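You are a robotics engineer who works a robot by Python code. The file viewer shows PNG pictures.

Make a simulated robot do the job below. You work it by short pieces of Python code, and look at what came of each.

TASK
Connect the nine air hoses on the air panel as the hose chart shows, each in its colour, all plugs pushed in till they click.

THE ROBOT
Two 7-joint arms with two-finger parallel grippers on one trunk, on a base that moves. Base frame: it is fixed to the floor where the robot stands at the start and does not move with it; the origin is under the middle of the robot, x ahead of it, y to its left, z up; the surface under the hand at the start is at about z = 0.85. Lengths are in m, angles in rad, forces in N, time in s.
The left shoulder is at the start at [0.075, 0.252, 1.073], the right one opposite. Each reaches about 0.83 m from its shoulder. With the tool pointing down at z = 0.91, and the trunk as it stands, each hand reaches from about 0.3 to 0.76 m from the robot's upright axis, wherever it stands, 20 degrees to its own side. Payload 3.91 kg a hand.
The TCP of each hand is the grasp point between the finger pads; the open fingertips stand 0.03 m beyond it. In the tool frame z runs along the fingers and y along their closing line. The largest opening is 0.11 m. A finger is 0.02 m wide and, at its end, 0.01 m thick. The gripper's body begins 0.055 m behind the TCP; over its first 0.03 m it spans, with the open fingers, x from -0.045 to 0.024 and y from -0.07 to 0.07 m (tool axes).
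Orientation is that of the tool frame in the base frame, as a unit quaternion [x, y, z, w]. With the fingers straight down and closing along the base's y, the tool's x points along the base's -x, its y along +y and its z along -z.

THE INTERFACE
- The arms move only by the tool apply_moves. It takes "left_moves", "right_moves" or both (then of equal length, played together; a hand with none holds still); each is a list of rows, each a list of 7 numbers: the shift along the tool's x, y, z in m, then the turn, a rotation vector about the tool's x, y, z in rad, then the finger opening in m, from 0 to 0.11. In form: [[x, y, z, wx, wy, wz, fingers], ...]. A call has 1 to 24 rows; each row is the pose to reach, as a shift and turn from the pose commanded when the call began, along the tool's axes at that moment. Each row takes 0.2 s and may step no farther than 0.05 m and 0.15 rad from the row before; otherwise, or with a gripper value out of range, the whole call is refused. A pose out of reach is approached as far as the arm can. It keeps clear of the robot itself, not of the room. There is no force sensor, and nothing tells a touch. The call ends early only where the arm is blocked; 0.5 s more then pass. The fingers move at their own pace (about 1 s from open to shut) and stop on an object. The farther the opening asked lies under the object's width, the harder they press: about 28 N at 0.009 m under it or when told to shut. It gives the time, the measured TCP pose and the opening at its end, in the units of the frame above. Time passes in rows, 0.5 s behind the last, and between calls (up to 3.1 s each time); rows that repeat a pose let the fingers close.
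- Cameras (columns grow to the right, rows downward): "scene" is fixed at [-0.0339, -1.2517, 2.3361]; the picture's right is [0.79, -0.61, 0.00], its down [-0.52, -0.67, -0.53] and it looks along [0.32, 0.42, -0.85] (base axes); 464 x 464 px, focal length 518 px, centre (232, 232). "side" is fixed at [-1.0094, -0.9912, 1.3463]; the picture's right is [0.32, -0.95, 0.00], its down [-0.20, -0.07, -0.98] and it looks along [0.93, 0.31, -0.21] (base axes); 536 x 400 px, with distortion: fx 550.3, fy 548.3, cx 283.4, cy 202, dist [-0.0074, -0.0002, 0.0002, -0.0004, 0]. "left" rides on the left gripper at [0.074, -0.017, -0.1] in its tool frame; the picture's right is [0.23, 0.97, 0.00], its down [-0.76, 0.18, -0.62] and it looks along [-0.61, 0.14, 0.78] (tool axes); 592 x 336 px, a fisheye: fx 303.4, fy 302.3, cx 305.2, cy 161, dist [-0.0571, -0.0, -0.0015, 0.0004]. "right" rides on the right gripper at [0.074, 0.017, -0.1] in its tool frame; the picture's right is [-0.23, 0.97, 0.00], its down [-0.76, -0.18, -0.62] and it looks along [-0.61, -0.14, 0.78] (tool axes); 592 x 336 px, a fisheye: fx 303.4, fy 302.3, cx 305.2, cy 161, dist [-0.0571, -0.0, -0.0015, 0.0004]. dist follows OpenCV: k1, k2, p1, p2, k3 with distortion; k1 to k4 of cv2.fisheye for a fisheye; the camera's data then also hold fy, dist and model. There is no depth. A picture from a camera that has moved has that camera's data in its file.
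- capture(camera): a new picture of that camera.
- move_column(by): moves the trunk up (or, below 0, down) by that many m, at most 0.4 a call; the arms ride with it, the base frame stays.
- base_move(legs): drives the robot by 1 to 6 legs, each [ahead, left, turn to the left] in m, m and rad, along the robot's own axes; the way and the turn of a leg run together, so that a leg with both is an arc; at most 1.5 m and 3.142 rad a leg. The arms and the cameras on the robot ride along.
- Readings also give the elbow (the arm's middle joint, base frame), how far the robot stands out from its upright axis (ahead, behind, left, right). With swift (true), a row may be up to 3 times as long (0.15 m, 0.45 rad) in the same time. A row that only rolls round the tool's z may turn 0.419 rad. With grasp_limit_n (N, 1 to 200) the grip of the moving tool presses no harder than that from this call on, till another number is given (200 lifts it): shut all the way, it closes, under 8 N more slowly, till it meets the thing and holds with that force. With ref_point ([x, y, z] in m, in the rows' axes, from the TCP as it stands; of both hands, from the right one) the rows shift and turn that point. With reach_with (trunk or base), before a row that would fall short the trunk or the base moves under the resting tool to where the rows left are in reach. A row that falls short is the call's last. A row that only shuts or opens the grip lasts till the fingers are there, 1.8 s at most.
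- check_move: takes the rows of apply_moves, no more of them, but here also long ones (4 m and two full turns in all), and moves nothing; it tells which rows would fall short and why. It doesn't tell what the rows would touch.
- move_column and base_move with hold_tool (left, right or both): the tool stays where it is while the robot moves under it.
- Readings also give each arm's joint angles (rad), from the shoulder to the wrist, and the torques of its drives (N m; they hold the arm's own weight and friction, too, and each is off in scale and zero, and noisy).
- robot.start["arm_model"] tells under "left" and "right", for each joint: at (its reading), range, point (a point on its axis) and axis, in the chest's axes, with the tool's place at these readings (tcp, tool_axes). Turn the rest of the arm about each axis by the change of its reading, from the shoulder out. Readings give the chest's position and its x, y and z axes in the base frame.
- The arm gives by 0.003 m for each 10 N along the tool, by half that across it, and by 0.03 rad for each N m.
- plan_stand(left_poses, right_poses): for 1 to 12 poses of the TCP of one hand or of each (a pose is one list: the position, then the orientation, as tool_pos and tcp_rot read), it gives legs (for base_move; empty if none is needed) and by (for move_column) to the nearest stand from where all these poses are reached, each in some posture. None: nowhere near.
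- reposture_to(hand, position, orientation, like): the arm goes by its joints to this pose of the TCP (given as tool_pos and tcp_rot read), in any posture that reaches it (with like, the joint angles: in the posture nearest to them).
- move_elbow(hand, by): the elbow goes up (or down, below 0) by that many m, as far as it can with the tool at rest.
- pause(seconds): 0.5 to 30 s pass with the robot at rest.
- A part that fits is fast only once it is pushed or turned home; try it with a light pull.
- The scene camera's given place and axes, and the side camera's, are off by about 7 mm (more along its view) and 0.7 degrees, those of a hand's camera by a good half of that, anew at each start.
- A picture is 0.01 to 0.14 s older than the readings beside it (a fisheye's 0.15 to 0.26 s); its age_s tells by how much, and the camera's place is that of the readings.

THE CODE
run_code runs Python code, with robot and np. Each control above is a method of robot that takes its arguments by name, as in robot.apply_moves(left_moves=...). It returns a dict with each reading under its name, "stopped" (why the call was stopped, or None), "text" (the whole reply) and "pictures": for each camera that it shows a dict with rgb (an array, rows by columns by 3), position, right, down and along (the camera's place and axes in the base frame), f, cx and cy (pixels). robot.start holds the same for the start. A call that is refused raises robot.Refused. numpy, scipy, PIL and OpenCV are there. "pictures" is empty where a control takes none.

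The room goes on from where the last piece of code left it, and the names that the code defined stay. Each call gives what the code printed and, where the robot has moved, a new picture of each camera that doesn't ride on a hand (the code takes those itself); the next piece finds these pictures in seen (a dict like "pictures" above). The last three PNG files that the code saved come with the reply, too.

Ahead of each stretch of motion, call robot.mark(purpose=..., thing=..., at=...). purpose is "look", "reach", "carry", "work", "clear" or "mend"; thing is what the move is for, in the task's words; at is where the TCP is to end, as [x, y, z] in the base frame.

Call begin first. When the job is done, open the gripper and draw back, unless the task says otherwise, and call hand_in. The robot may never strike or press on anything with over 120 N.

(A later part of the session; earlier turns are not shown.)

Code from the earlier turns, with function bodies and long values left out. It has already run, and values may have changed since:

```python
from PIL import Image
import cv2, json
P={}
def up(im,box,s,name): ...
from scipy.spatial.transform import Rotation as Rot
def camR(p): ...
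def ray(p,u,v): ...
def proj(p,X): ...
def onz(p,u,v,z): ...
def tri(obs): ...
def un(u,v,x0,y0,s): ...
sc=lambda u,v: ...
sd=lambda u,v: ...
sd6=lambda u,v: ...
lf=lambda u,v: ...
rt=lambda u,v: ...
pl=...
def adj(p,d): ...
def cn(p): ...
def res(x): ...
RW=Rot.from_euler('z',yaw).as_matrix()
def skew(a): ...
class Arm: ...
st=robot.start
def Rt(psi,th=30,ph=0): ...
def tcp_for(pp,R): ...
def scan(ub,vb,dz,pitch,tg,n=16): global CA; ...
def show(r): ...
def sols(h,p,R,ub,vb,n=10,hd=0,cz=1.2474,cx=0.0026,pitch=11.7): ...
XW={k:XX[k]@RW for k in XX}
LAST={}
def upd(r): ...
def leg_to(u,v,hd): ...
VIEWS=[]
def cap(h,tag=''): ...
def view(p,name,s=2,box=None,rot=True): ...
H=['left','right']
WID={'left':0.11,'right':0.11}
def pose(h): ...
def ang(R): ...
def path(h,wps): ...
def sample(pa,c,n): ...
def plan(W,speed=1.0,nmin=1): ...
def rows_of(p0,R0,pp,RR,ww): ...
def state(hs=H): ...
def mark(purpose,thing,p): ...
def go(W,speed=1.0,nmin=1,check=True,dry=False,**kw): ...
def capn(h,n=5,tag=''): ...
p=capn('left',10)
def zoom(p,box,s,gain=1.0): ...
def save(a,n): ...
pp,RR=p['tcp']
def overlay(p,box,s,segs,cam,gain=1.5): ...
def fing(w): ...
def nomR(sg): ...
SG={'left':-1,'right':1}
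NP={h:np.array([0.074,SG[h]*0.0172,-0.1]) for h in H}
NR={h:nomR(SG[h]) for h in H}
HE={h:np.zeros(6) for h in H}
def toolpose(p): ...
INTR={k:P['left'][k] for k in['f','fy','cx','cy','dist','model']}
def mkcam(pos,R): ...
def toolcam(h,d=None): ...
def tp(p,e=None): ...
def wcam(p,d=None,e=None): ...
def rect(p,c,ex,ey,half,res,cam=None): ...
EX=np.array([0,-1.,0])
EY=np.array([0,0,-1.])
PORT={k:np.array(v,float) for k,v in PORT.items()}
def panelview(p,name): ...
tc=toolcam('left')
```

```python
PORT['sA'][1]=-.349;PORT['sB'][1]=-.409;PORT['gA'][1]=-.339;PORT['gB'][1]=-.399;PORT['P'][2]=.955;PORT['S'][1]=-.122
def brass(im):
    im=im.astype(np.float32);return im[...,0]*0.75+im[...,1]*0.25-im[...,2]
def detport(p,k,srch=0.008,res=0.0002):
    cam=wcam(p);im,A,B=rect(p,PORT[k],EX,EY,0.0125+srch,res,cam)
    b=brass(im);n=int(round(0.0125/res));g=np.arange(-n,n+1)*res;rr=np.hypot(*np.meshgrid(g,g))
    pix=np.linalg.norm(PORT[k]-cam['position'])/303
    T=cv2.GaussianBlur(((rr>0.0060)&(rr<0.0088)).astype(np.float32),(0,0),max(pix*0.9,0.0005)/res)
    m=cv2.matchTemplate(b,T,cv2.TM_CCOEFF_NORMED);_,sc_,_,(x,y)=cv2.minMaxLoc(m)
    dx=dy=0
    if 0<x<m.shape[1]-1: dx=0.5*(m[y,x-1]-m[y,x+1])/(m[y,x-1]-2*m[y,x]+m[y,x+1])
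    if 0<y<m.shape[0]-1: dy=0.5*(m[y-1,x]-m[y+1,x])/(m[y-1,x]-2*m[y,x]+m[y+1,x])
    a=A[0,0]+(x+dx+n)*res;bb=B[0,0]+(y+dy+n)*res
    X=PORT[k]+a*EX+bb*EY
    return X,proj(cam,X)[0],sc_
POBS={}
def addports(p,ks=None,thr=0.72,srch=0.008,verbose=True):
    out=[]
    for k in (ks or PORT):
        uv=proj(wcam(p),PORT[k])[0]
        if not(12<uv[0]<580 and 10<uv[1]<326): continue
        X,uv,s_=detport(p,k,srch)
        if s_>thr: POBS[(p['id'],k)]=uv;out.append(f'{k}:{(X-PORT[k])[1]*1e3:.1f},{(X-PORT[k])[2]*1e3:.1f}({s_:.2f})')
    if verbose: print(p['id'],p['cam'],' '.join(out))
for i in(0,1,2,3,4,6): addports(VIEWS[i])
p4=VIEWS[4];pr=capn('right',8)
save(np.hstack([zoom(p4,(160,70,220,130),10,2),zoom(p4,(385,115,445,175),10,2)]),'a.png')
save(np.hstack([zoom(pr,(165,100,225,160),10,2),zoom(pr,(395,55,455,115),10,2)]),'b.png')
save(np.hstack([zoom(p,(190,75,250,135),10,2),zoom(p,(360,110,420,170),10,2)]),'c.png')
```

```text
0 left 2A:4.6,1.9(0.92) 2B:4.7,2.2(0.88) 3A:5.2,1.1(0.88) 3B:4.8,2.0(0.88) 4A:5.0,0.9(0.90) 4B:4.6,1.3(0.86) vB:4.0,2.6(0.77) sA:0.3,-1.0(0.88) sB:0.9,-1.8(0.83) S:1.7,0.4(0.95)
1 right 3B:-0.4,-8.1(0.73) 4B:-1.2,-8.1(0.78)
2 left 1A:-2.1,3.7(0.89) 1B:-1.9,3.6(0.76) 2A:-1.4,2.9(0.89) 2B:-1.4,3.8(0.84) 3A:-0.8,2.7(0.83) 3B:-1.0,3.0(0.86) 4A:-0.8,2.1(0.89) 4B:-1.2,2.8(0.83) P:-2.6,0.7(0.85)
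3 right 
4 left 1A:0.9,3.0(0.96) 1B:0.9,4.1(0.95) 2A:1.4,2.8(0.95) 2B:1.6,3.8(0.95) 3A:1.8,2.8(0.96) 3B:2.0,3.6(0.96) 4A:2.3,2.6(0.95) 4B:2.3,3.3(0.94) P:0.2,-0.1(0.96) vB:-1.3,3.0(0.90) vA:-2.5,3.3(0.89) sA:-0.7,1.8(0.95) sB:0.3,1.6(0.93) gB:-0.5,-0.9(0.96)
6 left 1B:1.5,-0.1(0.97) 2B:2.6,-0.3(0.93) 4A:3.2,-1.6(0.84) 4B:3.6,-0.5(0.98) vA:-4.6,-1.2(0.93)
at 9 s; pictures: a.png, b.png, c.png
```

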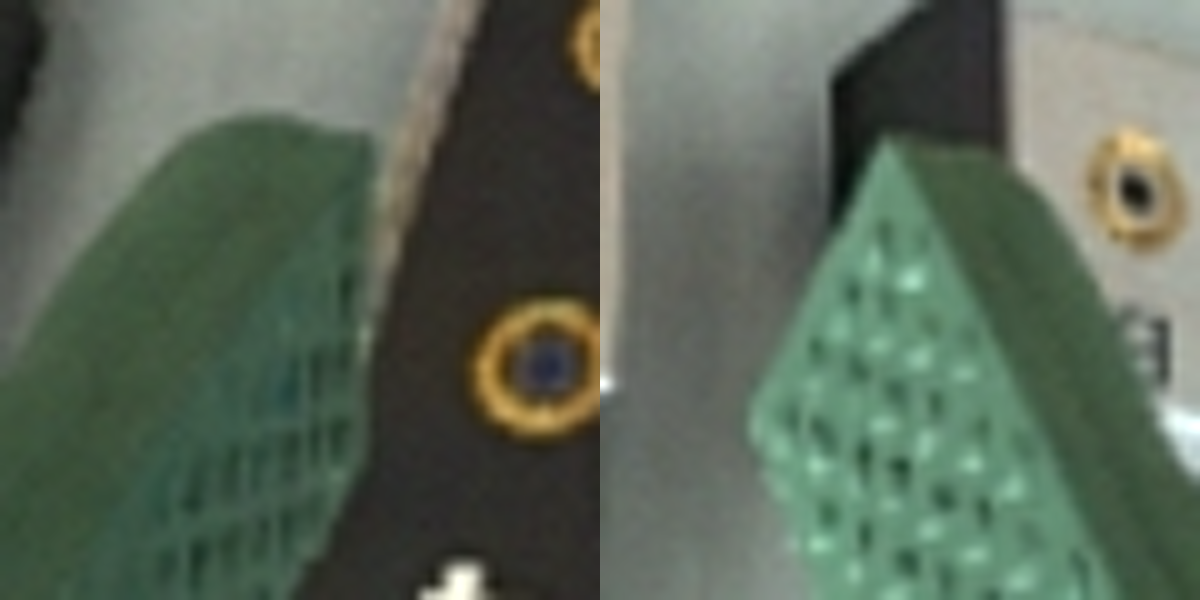

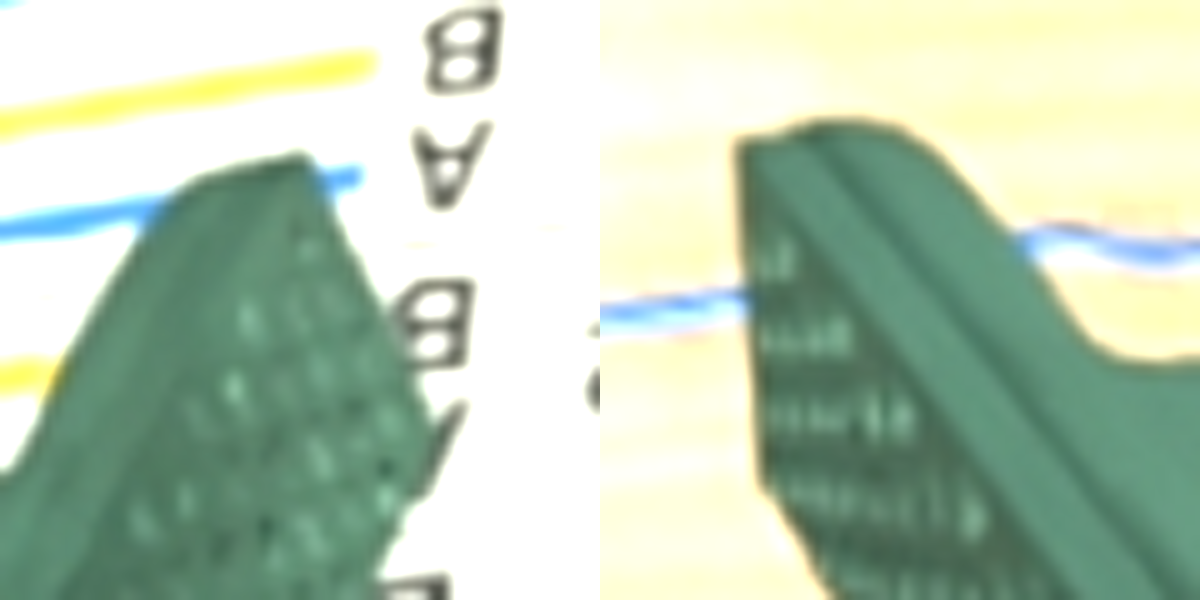

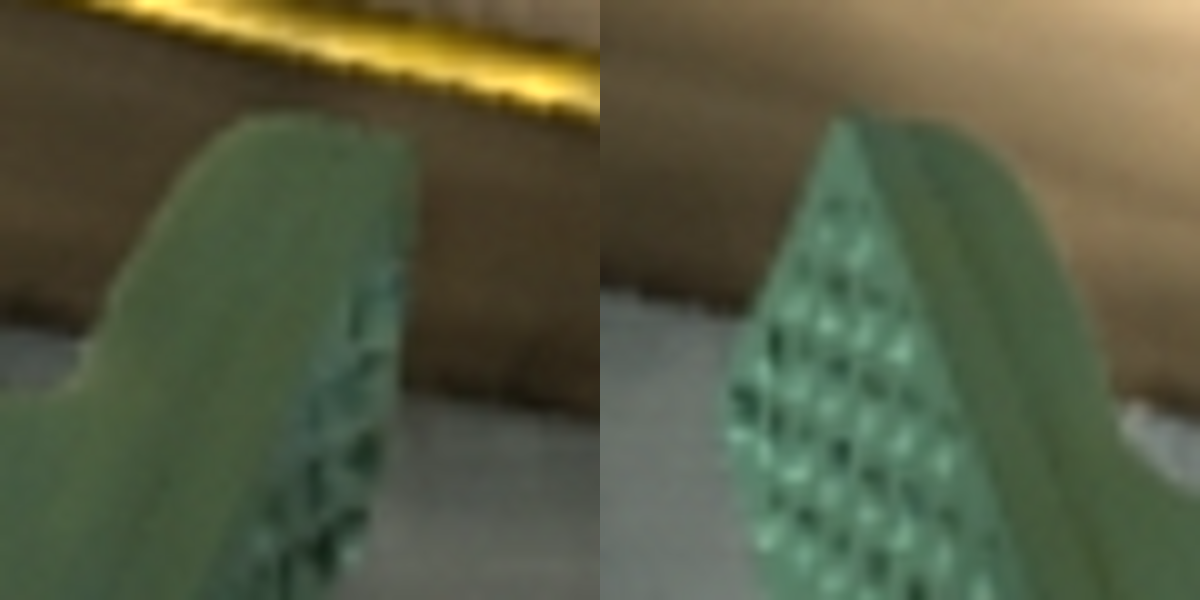

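```python
FOBS=[]
def addf(h,w,box,s,sg,sx,u,v): FOBS.append((h,w,sg,sx,np.array(un(u,v,box[0],box[1],s))))
addf('left',.1099,(160,70),10,-1,1,377,135);addf('left',.1099,(160,70),10,-1,-1,370,455);addf('left',.1099,(385,115),10,1,1,288,132);addf('left',.1099,(385,115),10,1,-1,146,420)
addf('left',.0748,(190,75),10,-1,1,420,135);addf('left',.0748,(190,75),10,-1,-1,400,420);addf('left',.0748,(360,110),10,1,1,243,110);addf('left',.0748,(360,110),10,1,-1,122,395)
addf('right',.1096,(165,100),10,-1,1,305,152);addf('right',.1096,(165,100),10,-1,-1,440,440);addf('right',.1096,(395,55),10,1,1,135,140);addf('right',.1096,(395,55),10,1,-1,160,480)
for k in list(POBS):
    if k[0]==1: del POBS[k]
POBS.pop((6,'4A'),None)
# plug centres as extra landmarks
LM={};LOBS={}
def addl(i,k,u,v,s=2): LOBS[(i,k)]=np.array(un(u,v,0,0,s));LM.setdefault(k,XW[k].copy())
for k,o in pl.items():
    for q,u,v in o:
        if q is P['left']: LOBS[(0,k)]=np.array([u,v]);LM[k]=XW[k].copy()
        if q is P['right'] and v>5: LOBS[(1,k)]=np.array([u,v]);LM[k]=XW[k].copy()
for k,u,v in [('rR',394,38),('b2R',379,113),('y4R',184,215),('y4L',677,290),('b2L',929,249),('rL',965,190),('b1L',1031,168),('y3L',976,90),('y2L',1046,116)]: addl(2,k,u,v)
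for k,u,v in [('y1R',276,68),('y3R',655,9),('b1R',796,37),('rR',723,112),('b2R',728,185),('b3R',714,267),('y4L',997,248),('b3L',1124,203),('b2L',1144,143),('rL',1152,88)]: addl(3,k,u,v)
for k,u,v in [('y4R',104,51),('y4L',698,94),('b3L',967,155),('b2L',1050,116),('rL',1117,68)]: addl(4,k,u,v)
for k,u,v in [('y4L',624,191.5),('b3L',1087,276)]: addl(6,k,u,v)
GEO={'a':.0095,'zt':.029,'dy':0.,'yaw':0.,'zp':.8565}
VAL=[f'{i}{c}' for i in '1234' for c in 'AB'];ACT=['vA','vB','sA','sB','gA','gB','dA','dB']
from scipy.sparse import lil_matrix
def BA(verbose=True):
    vs=sorted({i for i,k in POBS}|{i for i,k in LOBS});pk=list(PORT);lk=list(LM);gk=list(GEO)
    x0=np.r_[HE['left'],HE['right'],[GEO[k] for k in gk],np.ravel([PORT[k] for k in pk]),np.ravel([LM[k] for k in lk]),np.ravel([VIEWS[i].get('e',np.zeros(6)) for i in vs])]
    byv={i:([k for j,k in POBS if j==i],[k for j,k in LOBS if j==i]) for i in vs}
    P0={k:PORT[k].copy() for k in pk}
    def unp(x):
        o=12;g=dict(zip(gk,x[o:o+len(gk)]));o+=len(gk);Pp=dict(zip(pk,x[o:o+3*len(pk)].reshape(-1,3)));o+=3*len(pk)
        L=dict(zip(lk,x[o:o+3*len(lk)].reshape(-1,3)));o+=3*len(lk);return {'left':x[:6],'right':x[6:12]},g,Pp,L,dict(zip(vs,x[o:].reshape(-1,6)))
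    def vres(i,he,Pp,L,e):
        p=VIEWS[i];c=wcam(p,he[p['cam']],e);a,b=byv[i];r=[]
        if a: r.append(((proj(c,np.array([Pp[k] for k in a]))-np.array([POBS[(i,k)] for k in a]))/0.3).ravel())
        if b: r.append(((proj(c,np.array([L[k] for k in b]))-np.array([LOBS[(i,k)] for k in b]))/0.7).ravel())
        s_=1 if 'tcp' in p else 1.4
        r+=[e[:3]/(0.0005*s_),e[3:]/(0.0012*s_)];return np.concatenate(r)
    def gres(he,g,Pp,L):
        r=[]
        for h in H: r+=[he[h][:3]/0.003,he[h][3:]/0.005]
        tcs={h:toolcam(h,he[h]) for h in H}
        for h,w,sg,sx,uv in FOBS: r.append((proj(tcs[h],[sx*g['a'],sg*(w/2+g['dy']),g['zt']])[0]-uv)/(0.5 if sx>0 else 1.0))
        r.append([(g['a']-.0095)/.001,(g['zt']-.029)/.001,g['dy']/.0005])
        uu={k:Pp[k][0]-g['yaw']*(Pp[k][1]+.135) for k in pk};um=np.mean([uu[k] for k in VAL]);ua=np.mean([uu[k] for k in ACT])
        r.append([(uu[k]-um)/1e-4 for k in VAL]+[(uu[k]-ua)/1e-4 for k in ACT]+[(uu['P']-um)/.001,(uu['S']-um)/.002,(ua-um)/.002])
        r.append([(Pp[f'{i}A'][1]-Pp[f'{i}B'][1])/1e-4 for i in '1234']+[(Pp[f'{i}{c}'][2]-Pp[f'1{c}'][2])/1e-4 for i in '234' for c in 'AB']+[(Pp[c+'A'][2]-Pp[c+'B'][2])/1e-4 for c in 'vsgd']+[(Pp[c+'A'][1]-Pp[c+'B'][1]-Pp['sA'][1]+Pp['sB'][1])/2e-4 for c in 'vgd'])
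        r.append([(Pp[f'{i}A'][1]-2*Pp[f'{i+1}A'][1]+Pp[f'{i+2}A'][1])/1e-4 for i in(1,2)])
        r.append(np.ravel([(Pp[k]-P0[k])/0.05 for k in pk]));r.append([(L[k][2]-g['zp'])/0.0003 for k in lk]);r.append([(g['zp']-.8565)/.003])
        return np.concatenate(r)
    def f(x):
        he,g,Pp,L,E=unp(x);return np.concatenate([gres(he,g,Pp,L)]+[vres(i,he,Pp,L,E[i]) for i in vs])
    he,g,Pp,L,E=unp(x0);ng=len(gres(he,g,Pp,L));ns=[len(vres(i,he,Pp,L,E[i])) for i in vs];ne=len(x0)-6*len(vs)
    Sp=lil_matrix((ng+sum(ns),len(x0)),dtype=int);Sp[:,:ne]=1;o=ng
    for j,n in enumerate(ns): Sp[o:o+n,ne+6*j:ne+6*j+6]=1;o+=n
    from scipy.optimize._numdiff import approx_derivative,group_columns
    grp=group_columns(Sp);x=x0.copy()
    for it in range(4):
        r=f(x);J=approx_derivative(f,x,method='2-point',abs_step=1e-6,f0=r,sparsity=(Sp,grp)).toarray()
        w=1/np.sqrt(1+(r/2.5)**2) if it else np.ones_like(r)
        A=J.T@(J*w[:,None]);x=x-np.linalg.solve(A+1e-6*np.eye(len(x)),J.T@(w*r))
    r=f(x);sig=np.sqrt(np.diag(np.linalg.inv(A+1e-6*np.eye(len(x)))))
    he,g,Pp,L,E=unp(x);HE.update({h:he[h].copy() for h in H});GEO.update(g);PORT.update({k:v.copy() for k,v in Pp.items()});LM.update({k:v.copy() for k,v in L.items()})
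    for i in vs: VIEWS[i]['e']=E[i].copy()
    if verbose:
        print('rms',np.sqrt(np.mean(r**2)).round(2),'max',np.abs(r).max().round(1),{k:round(float(v),4) for k,v in GEO.items()})
        for j,h in enumerate(H): print(h,(HE[h]*1e3).round(1),'+-',(sig[6*j:6*j+6]*1e3).round(1))
        o=ng
        if verbose>1:
            for i,n in zip(vs,ns): print(i,(E[i]*1e3).round(1),np.sqrt(np.mean(r[o:o+n]**2)).round(2));o+=n
            for k in pk: print(k,PORT[k],end='; ')
            print()
BA(2);print(LM)
```

```text
rms 0.5 max 4.7 {'a': 0.0094, 'zt': 0.0288, 'dy': 0.0009, 'yaw': 0.006, 'zp': 0.8566}
left [ 0.3 -0.3 -0.4  2.1  2.2 -1.2] +- [0.5 0.3 1.  1.5 2.2 1.6]
right [-4.7  1.5 -4.1  1.3 -4.7  5.4] +- [0.5 0.4 1.  1.9 2.4 1.8]
0 [-0.5 -0.3  0.4 -1.5  0.2 -0.6] 0.39
1 [ 0.1 -0.2 -0.2 -0.5  0.   0.3] 0.73
2 [ 0.5  1.1  0.3  1.8 -1.6  0.9] 0.48
3 [ 0.2  0.   0.1  0.  -0.6 -0.3] 0.29
4 [-0.4 -0.1 -0.8  0.5  1.6 -0.8] 0.4
6 [ 0.  -0.2  0.1  0.4 -0.1 -0.2] 0.35
1A [ 0.7582 -0.0641  0.9814]; 1B [ 0.7582 -0.0641  0.9314]; 2A [ 0.7579 -0.116   0.9814]; 2B [ 0.7579 -0.116   0.9314]; 3A [ 0.7576 -0.1679  0.9814]; 3B [ 0.7576 -0.1679  0.9314]; 4A [ 0.7573 -0.2198  0.9814]; 4B [ 0.7573 -0.2199  0.9314]; P [ 0.7586 -0.0123  0.9493]; vB [0.759  0.0986 0.9501]; vA [0.7593 0.1583 0.9501]; sA [ 0.7562 -0.3534  0.9509]; sB [ 0.7559 -0.4131  0.9509]; gA [ 0.7563 -0.3432  1.1206]; gB [ 0.7559 -0.4028  1.1206]; dB [0.7589 0.0961 1.123 ]; dA [0.7593 0.1558 1.123 ]; S [ 0.7578 -0.1234  1.1219]; 
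{'y2L': array([0.423 , 0.2553, 0.8566]), 'y3R': array([ 0.4394, -0.4   ,  0.8566]), 'y3L': array([0.4394, 0.153 , 0.8566]), 'b1R': array([ 0.4814, -0.2869,  0.8566]), 'b1L': array([0.4838, 0.2664, 0.8566]), 'rR': array([ 0.5407, -0.3603,  0.8566]), 'rL': array([0.54  , 0.192 , 0.8566]), 'b2R': array([ 0.6123, -0.3664,  0.8566]), 'b2L': array([0.6168, 0.1864, 0.8566]), 'b3R': array([ 0.6999, -0.3917,  0.8566]), 'b3L': array([0.6992, 0.1601, 0.8566]), 'y4L': array([ 0.7369, -0.0593,  0.8566]), 'y4R': array([ 0.7575, -0.6117,  0.8566]), 'y1R': array([ 0.3846, -0.7375,  0.8566])}
at 9 s; pictures: none, as the robot has not moved
```

```python
TOP=(np.array([0,-1.,0]),np.array([-1.,0,0]))
def topview(p,c,half,res,z=0.8565,grid=0.01,gain=1.3,cam=None):
    im,A,B=rect(p,[c[0],c[1],z],*TOP,half,res,cam);im=np.clip(im*gain,0,255).astype(np.uint8);hx,hy=np.broadcast_to(half,2)
    for v in np.arange(np.ceil((c[1]-hx)/grid),np.floor((c[1]+hx)/grid)+1)*grid:
        x=int(round((c[1]-v+hx)/res));cv2.line(im,(x,0),(x,8),(255,255,255),1);cv2.putText(im,f'{v:.2f}',(x-16,20),0,0.4,(255,255,255),1,cv2.LINE_AA)
        for u in np.arange(np.ceil((c[0]-hy)/grid),np.floor((c[0]+hy)/grid)+1)*grid:
            y=int(round((c[0]-u+hy)/res));cv2.circle(im,(x,y),1,(255,255,255),-1);cv2.putText(im,f'{u:.2f}',(2,y+4),0,0.4,(255,255,255),1,cv2.LINE_AA)
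    return im
save(topview(VIEWS[6],(0.725,-0.06),(0.08,0.05),0.00015),'a.png')
cw=wcam(VIEWS[6])
for q in [(243,285),(312,292),(752,360),(932,385)]: print(onz(cw,*un(*q,270,70,12),0.8566))
def at(pt,R,zt=0.03): return np.array(pt,float)-R@np.array([0,0,zt])
Rg=Rt(90,0,-23);print(Rg)
go({'left':[(at((0.737,-0.06,0.8566),Rg,0.06),Rg,0.021)]},dry=True)
```

```text
[ 0.7392 -0.0756  0.8566]
[ 0.7385 -0.0714  0.8566]
[ 0.736  -0.0444  0.8566]
[ 0.7343 -0.0333  0.8566]
[[-0.     -0.9205  0.3907]
 [-1.      0.     -0.    ]
 [ 0.     -0.3907 -0.9205]]
14 every row is in reach
at 9 s; pictures: scene, side, a.png
```

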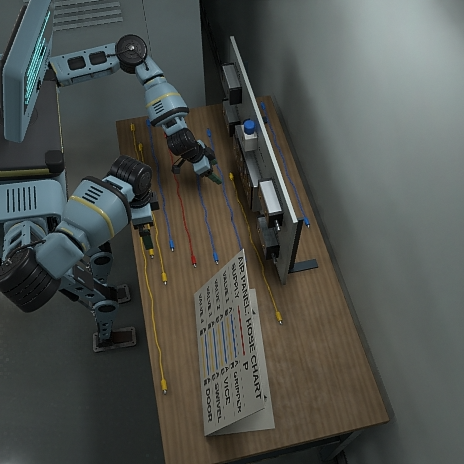

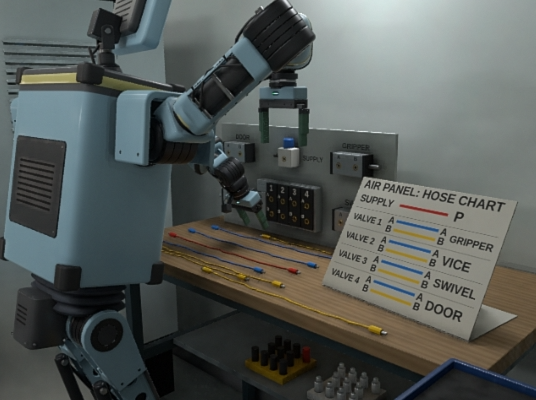

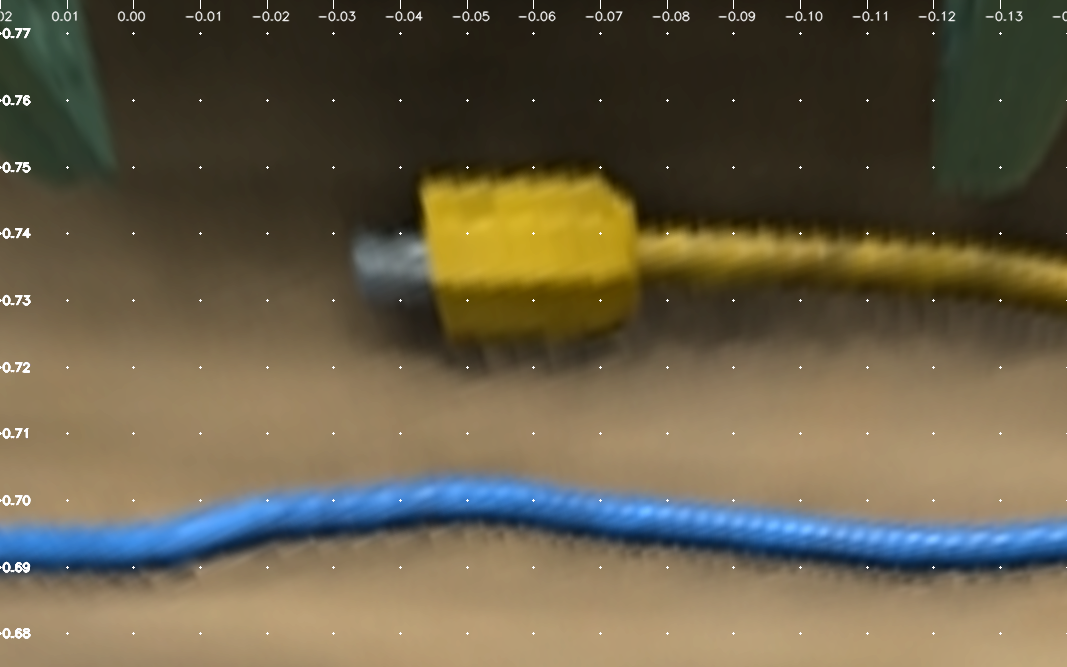

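```python
Rg=Rt(93,0,-23);tg_=at((0.737,-0.059,0.8566),Rg,0.06)
mark('reach','innermost yellow hose plug',tg_)
r=go({'left':[(tg_,Rg,0.022)]})
p=capn('left',6);view(p,'l.png')
save(topview(p,(0.73,-0.05),(0.06,0.04),0.00012),'a.png')
```

```text
rows 14 t 12.2
left [ 0.713  -0.0605  0.9139] [ 80.9  27.5 -25.5] w 0.0216 q [ 1.61  0.22 -1.81  1.26 -2.04  1.12 -0.3 ] el [0.47 0.18 1.18] tq [19.87, -0.48, 7.05, -0.39, -0.34, -0.27, 0.05]
at 12 s; pictures: scene, side, l.png, a.png
```

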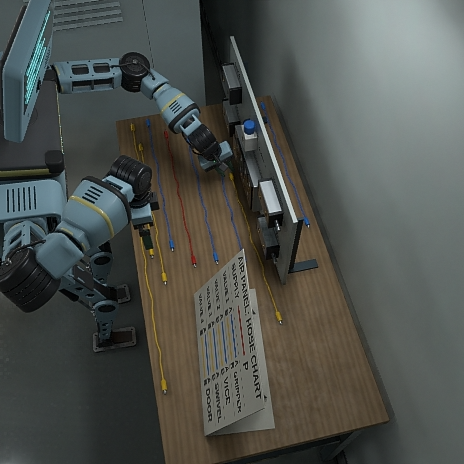

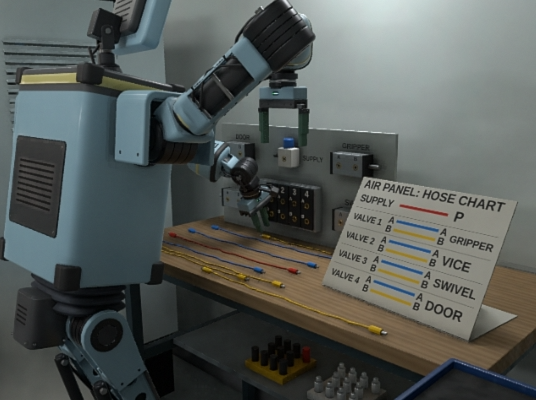

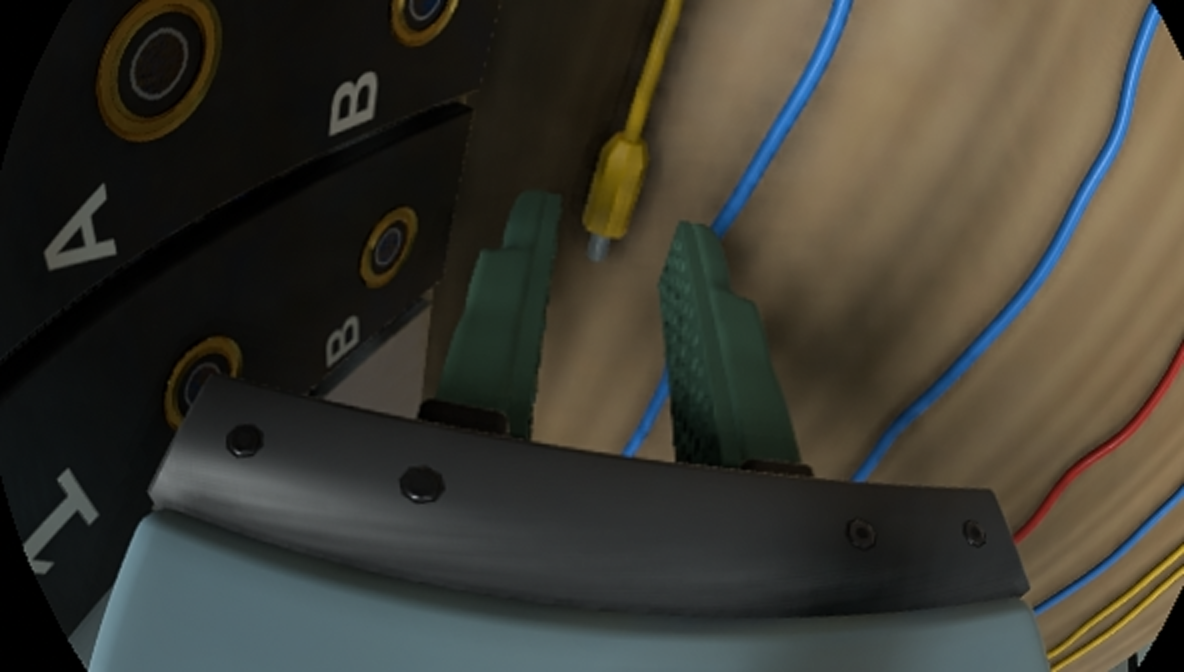

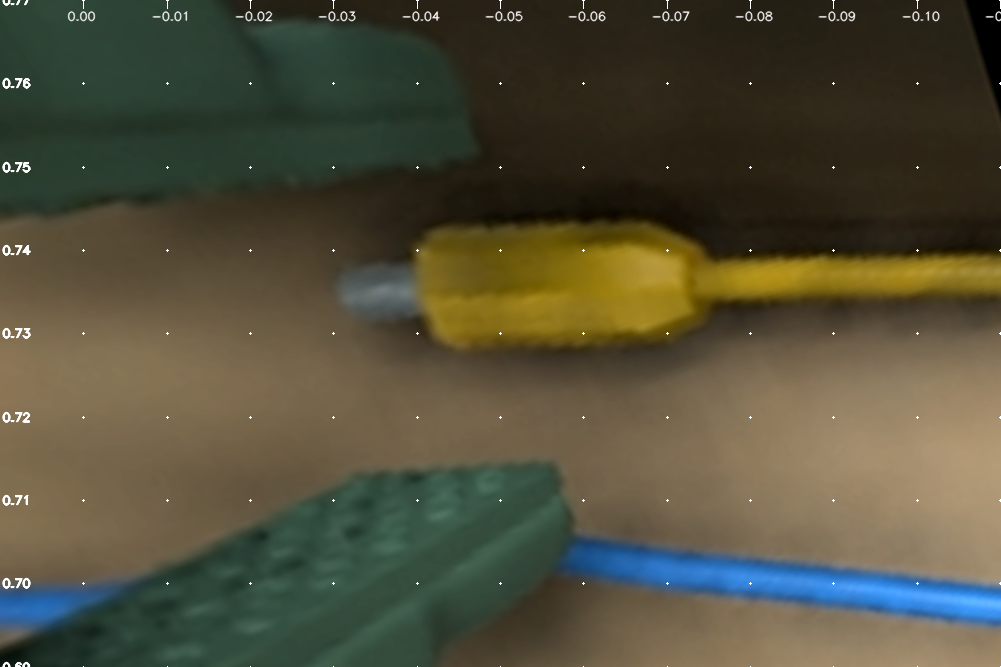

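```python
addports(p,['2A','2B','1B','3B','3A'],thr=0.7)
save(np.hstack([zoom(p,(240,85,300,145),10,2),zoom(p,(315,100,375,160),10,2)]),'a.png')
save(np.hstack([np.clip(rect(p,PORT[k],EX,EY,0.013,0.00005)[0]*2.,0,255).astype(np.uint8) for k in['2A','1B']]),'b.png')
print(p['id'],wcam(p)['position'])
```

```text
8 left 2A:1.8,0.7(0.93) 1B:2.0,0.3(0.95)
8 [ 0.6953 -0.1352  1.0132]
at 12 s; pictures: a.png, b.png
```

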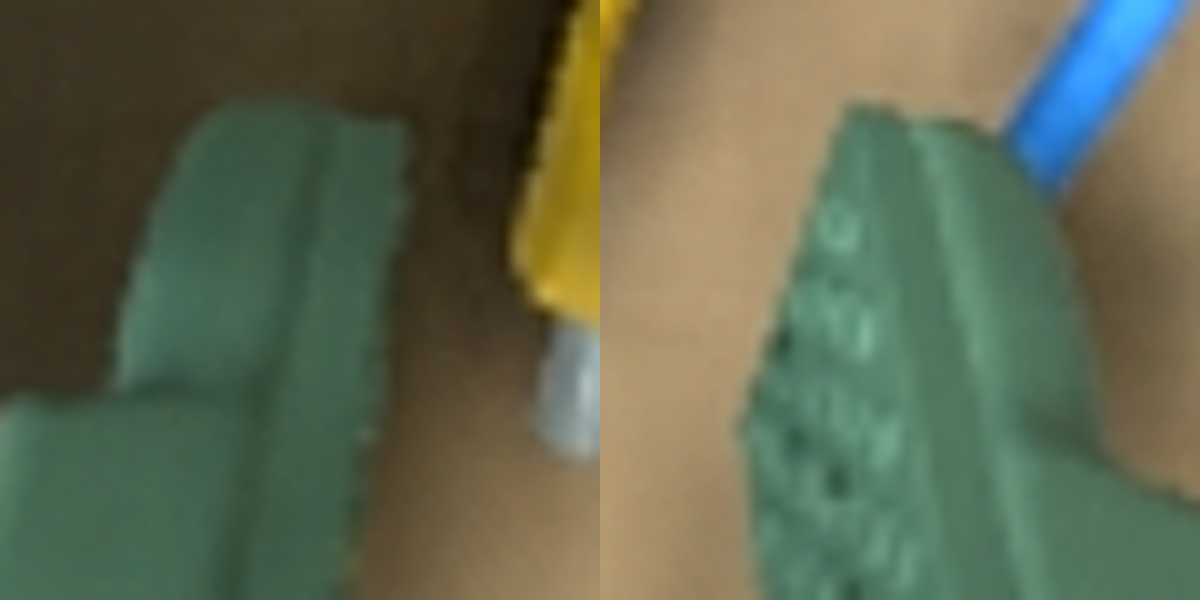

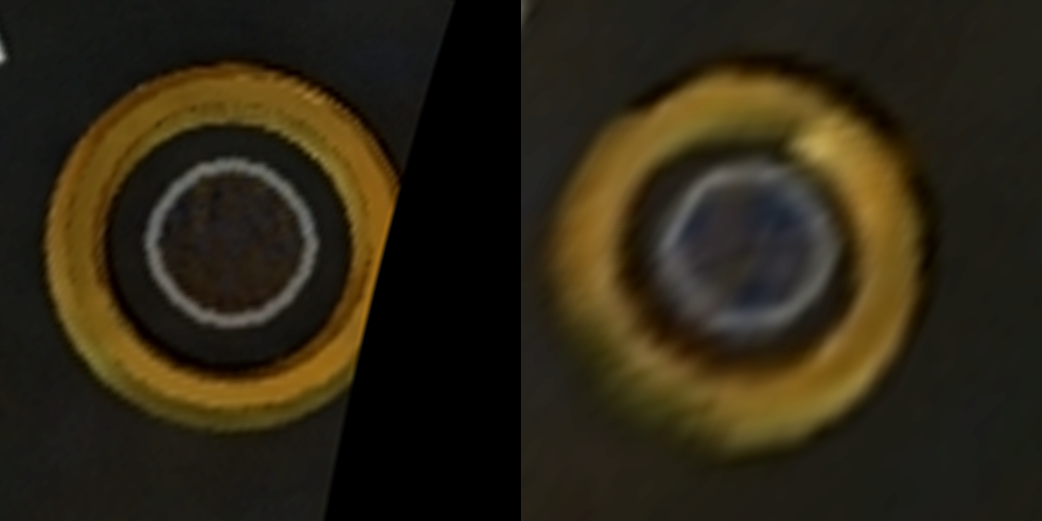

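```python
def detport(p,k,srch=0.008,res=0.0002):
    cam=wcam(p);im,A,B=rect(p,PORT[k],EX,EY,0.0125+srch,res,cam)
    b=brass(im);n=int(round(0.0125/res));g=np.arange(-n,n+1)*res;rr=np.hypot(*np.meshgrid(g,g))
    pix=np.linalg.norm(PORT[k]-cam['position'])/303
    T=cv2.GaussianBlur(((rr>0.0061)&(rr<0.0091)).astype(np.float32),(0,0),max(pix*0.9,0.0004)/res)
    m=cv2.matchTemplate(b,T,cv2.TM_CCOEFF_NORMED);_,sc_,_,(x,y)=cv2.minMaxLoc(m)
    dx=dy=0
    if 0<x<m.shape[1]-1: dx=0.5*(m[y,x-1]-m[y,x+1])/(m[y,x-1]-2*m[y,x]+m[y,x+1])
    if 0<y<m.shape[0]-1: dy=0.5*(m[y-1,x]-m[y+1,x])/(m[y-1,x]-2*m[y,x]+m[y+1,x])
    a=A[0,0]+(x+dx+n)*res;bb=B[0,0]+(y+dy+n)*res
    X=PORT[k]+a*EX+bb*EY
    return X,proj(cam,X)[0],sc_
addf('left',.0218,(240,85),10,-1,1,410,122);addf('left',.0218,(315,100),10,1,1,243,100);addf('left',.0218,(315,100),10,1,-1,138,425)
addports(p,['2A','1B']);LOBS[(8,'y4L')]=proj(wcam(p),[0.7360,-0.0575,0.8566])[0]
BA(2);print(LM['y4L'])
t,R=tp(p);print('plug in tool',R.T@(LM['y4L']-t))
```

```text
8 left 2A:1.8,0.7(0.93) 1B:2.1,0.3(0.95)
rms 0.75 max 5.8 {'a': 0.0097, 'zt': 0.0306, 'dy': 0.0026, 'yaw': 0.0063, 'zp': 0.8579}
left [ 2.6 -0.8 -2.   2.   0.2 -1.3] +- [0.4 0.3 0.9 1.4 1.6 1.5]
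right [-2.7  2.3 -6.1  2.4 -4.8  5.9] +- [0.5 0.4 1.  1.9 2.2 1.7]
0 [-0.8  0.   0.3 -1.3  1.  -0.1] 0.42
1 [ 0.1 -0.  -0.3 -0.2  0.2  0.4] 0.75
2 [ 0.3  0.9  0.3  1.7 -1.2  0.7] 0.45
3 [ 0.2 -0.2  0.2 -0.5 -0.7 -0.5] 0.31
4 [-0.1 -0.2 -0.   0.6  0.5 -0.9] 0.37
6 [ 0.8 -0.2  0.8  0.4 -0.4 -0.3] 0.64
8 [-0.6 -0.  -1.2  0.2  0.  -0.1] 0.8
1A [ 0.7572 -0.0645  0.9827]; 1B [ 0.7572 -0.0645  0.9326]; 2A [ 0.7569 -0.1165  0.9828]; 2B [ 0.7569 -0.1165  0.9326]; 3A [ 0.7565 -0.1686  0.9827]; 3B [ 0.7565 -0.1686  0.9326]; 4A [ 0.7562 -0.2207  0.9827]; 4B [ 0.7562 -0.2207  0.9326]; P [ 0.7577 -0.0125  0.9505]; vB [0.7576 0.0985 0.9515]; vA [0.758  0.1584 0.9515]; sA [ 0.7547 -0.3541  0.9524]; sB [ 0.7544 -0.414   0.9524]; gA [ 0.7548 -0.3442  1.1223]; gB [ 0.7544 -0.4042  1.1223]; dB [0.7576 0.096  1.123 ]; dA [0.758  0.1559 1.123 ]; S [ 0.7568 -0.1243  1.1233]; 
[ 0.7351 -0.0598  0.858 ]
plug in tool [0.0014 0.0003 0.059 ]
at 12 s; pictures: none, as the robot has not moved
```

```python
import inspect
def rel(D,n=None,step=0.01,hold=0,**kw):
    # D: hand -> (world shift of TCP, world rotvec or None, width or None)
    n=n or max(1,int(np.ceil(max(np.linalg.norm(d[0]) for d in D.values())/step)))
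    A={}
    for h,d in D.items():
        p0,R0=pose(h);rv=np.zeros(3) if len(d)<2 or d[1] is None else np.array(d[1]);w=WID[h] if len(d)<3 or d[2] is None else d[2]
        fr=[(i+1)/n for i in range(n)]+[1]*hold
        A[h+'_moves']=[[*map(float,R0.T@np.array(d[0])*f),*map(float,R0.T@rv*f),float(w)] for f in fr];WID[h]=w
    b={h:pose(h) for h in D};r=upd(robot.apply_moves(**A,**kw))
    for h in D: print(h,'moved mm',((pose(h)[0]-b[h][0])*1e3).round(1),'asked',(np.array(D[h][0])*1e3).round(1),'rot mrad',(Rot.from_matrix(pose(h)[1]@b[h][1].T).as_rotvec()*1e3).round(0))
    if r['stopped']: print('STOPPED',r['stopped'])
    state(list(D));return r
t,R=tp(p);d=R@np.array([0.0,0.0003,0.0295])
mark('reach','innermost yellow hose plug',t+d)
r=rel({'left':(d,)},step=0.008)
p=capn('left',5);view(p,'l.png')
```

```text
left moved mm [  9.8   1.  -26.8] asked [ 11.    0.6 -27.4] rot mrad [ 1. -3. -2.]
left [ 0.7228 -0.0595  0.8871] [ 80.7  27.4 -25.7] w 0.0216 q [ 1.56  0.18 -1.82  1.15 -2.05  1.06 -0.35] el [0.47 0.17 1.17] tq [20.51, -1.07, 6.85, -0.02, -0.41, -0.19, 0.17]
at 13 s; pictures: scene, side, l.png
```

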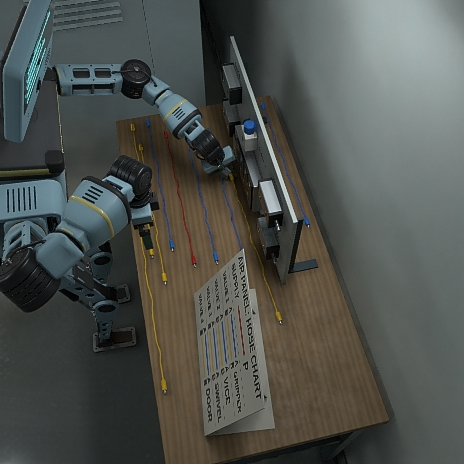

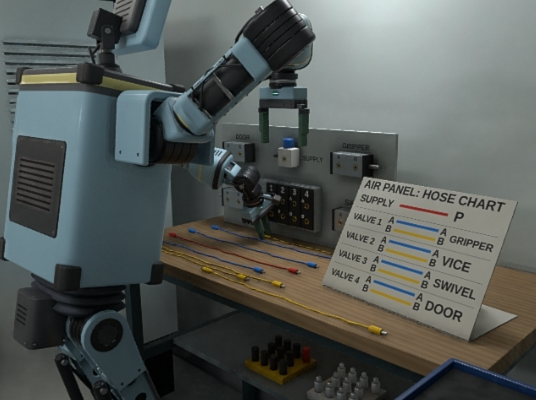

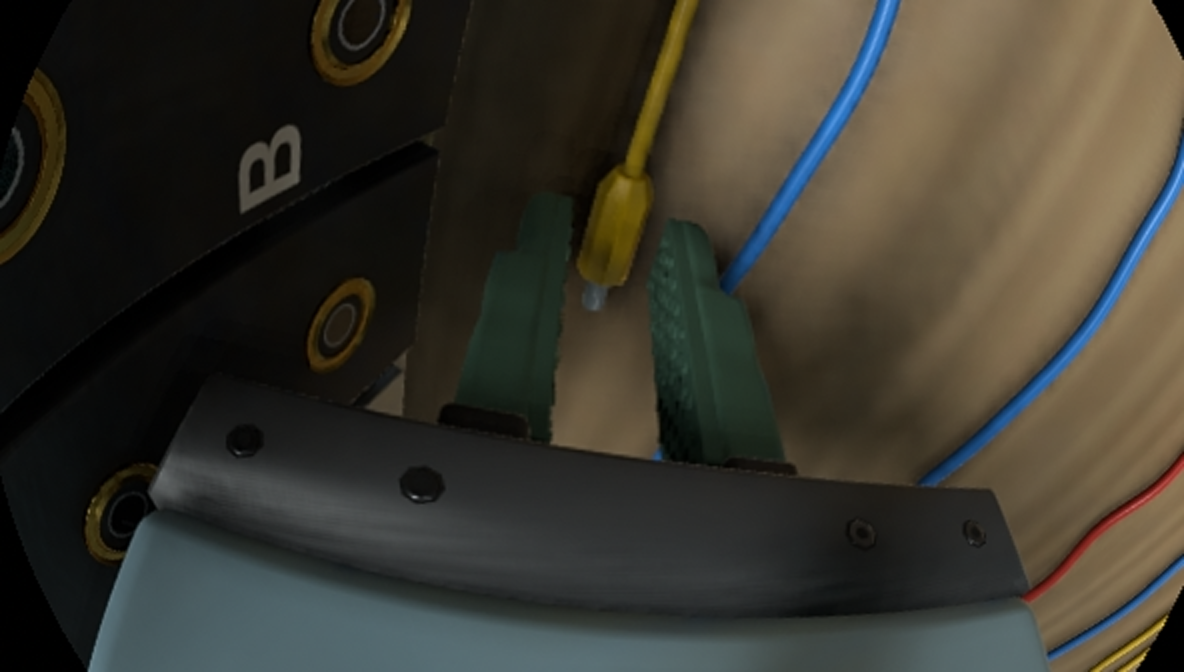

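```python
def shift_between(a,b,box):
    A=cv2.cvtColor(a['rgb'],cv2.COLOR_RGB2GRAY)[box[1]:box[3],box[0]:box[2]].astype(np.float32);B=cv2.cvtColor(b['rgb'],cv2.COLOR_RGB2GRAY)[box[1]:box[3],box[0]:box[2]].astype(np.float32)
    M=np.eye(2,3,dtype=np.float32);cv2.findTransformECC(A,B,M,cv2.MOTION_TRANSLATION);return M[:,2]
pa=p;pb=capn('left',5);print(pa['age_s'],pb['age_s'],shift_between(pa,pb,(100,50,200,200)),pa['position'],pb['position'])
r=upd(robot.pause(seconds=0.5));state(['left']);print(r['time'])
pc=capn('left',5);print(shift_between(pb,pc,(100,50,200,200)),pc['position'])
print(shift_between(VIEWS[5],VIEWS[6],(260,70,360,220)))
```

```text
0.182 0.182 [-0.0002 -0.005 ] [ 0.5855 -0.4175  0.9842] [ 0.5855 -0.4175  0.9842]
left [ 0.7228 -0.0593  0.8876] [ 80.7  27.4 -25.7] w 0.0216 q [ 1.57  0.18 -1.82  1.15 -2.05  1.06 -0.34] el [0.47 0.17 1.17] tq [20.96, -0.35, 6.73, -0.4, -0.28, -0.16, 0.04]
13.9
[-5.2306  6.5836] [ 0.5855 -0.4172  0.9847]
[0.0009 0.0021]
at 14 s; pictures: scene, side
```

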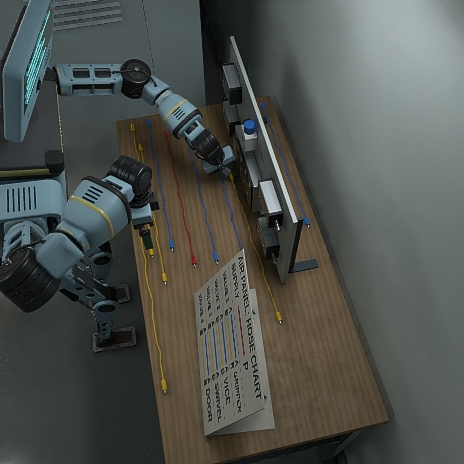

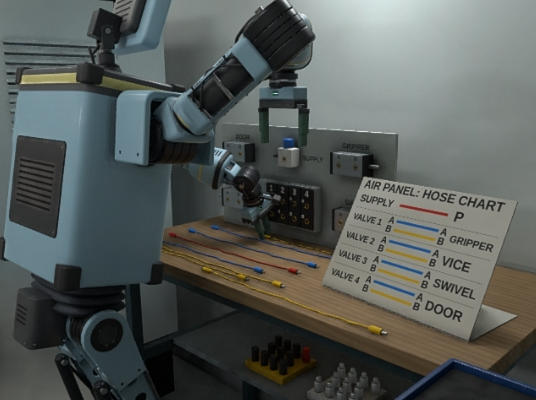

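```python
for i in(4,5,6,8,9,10): VIEWS[i]['stale']=True
FOBS[:]=[f for f in FOBS if f[1]>0.1]
p=pc;view(p,'l.png')
save(np.hstack([zoom(p,(245,85,305,145),10,2.5),zoom(p,(305,95,365,155),10,2.5)]),'a.png')
addports(p,['2B','1B','1A'],thr=0.7)
save(topview(p,(0.73,-0.05),(0.05,0.03),0.0001,gain=2),'b.png')
```

```text
11 left 2B:-0.7,2.2(0.71) 1B:-1.5,2.4(0.91)
at 14 s; pictures: l.png, a.png, b.png
```

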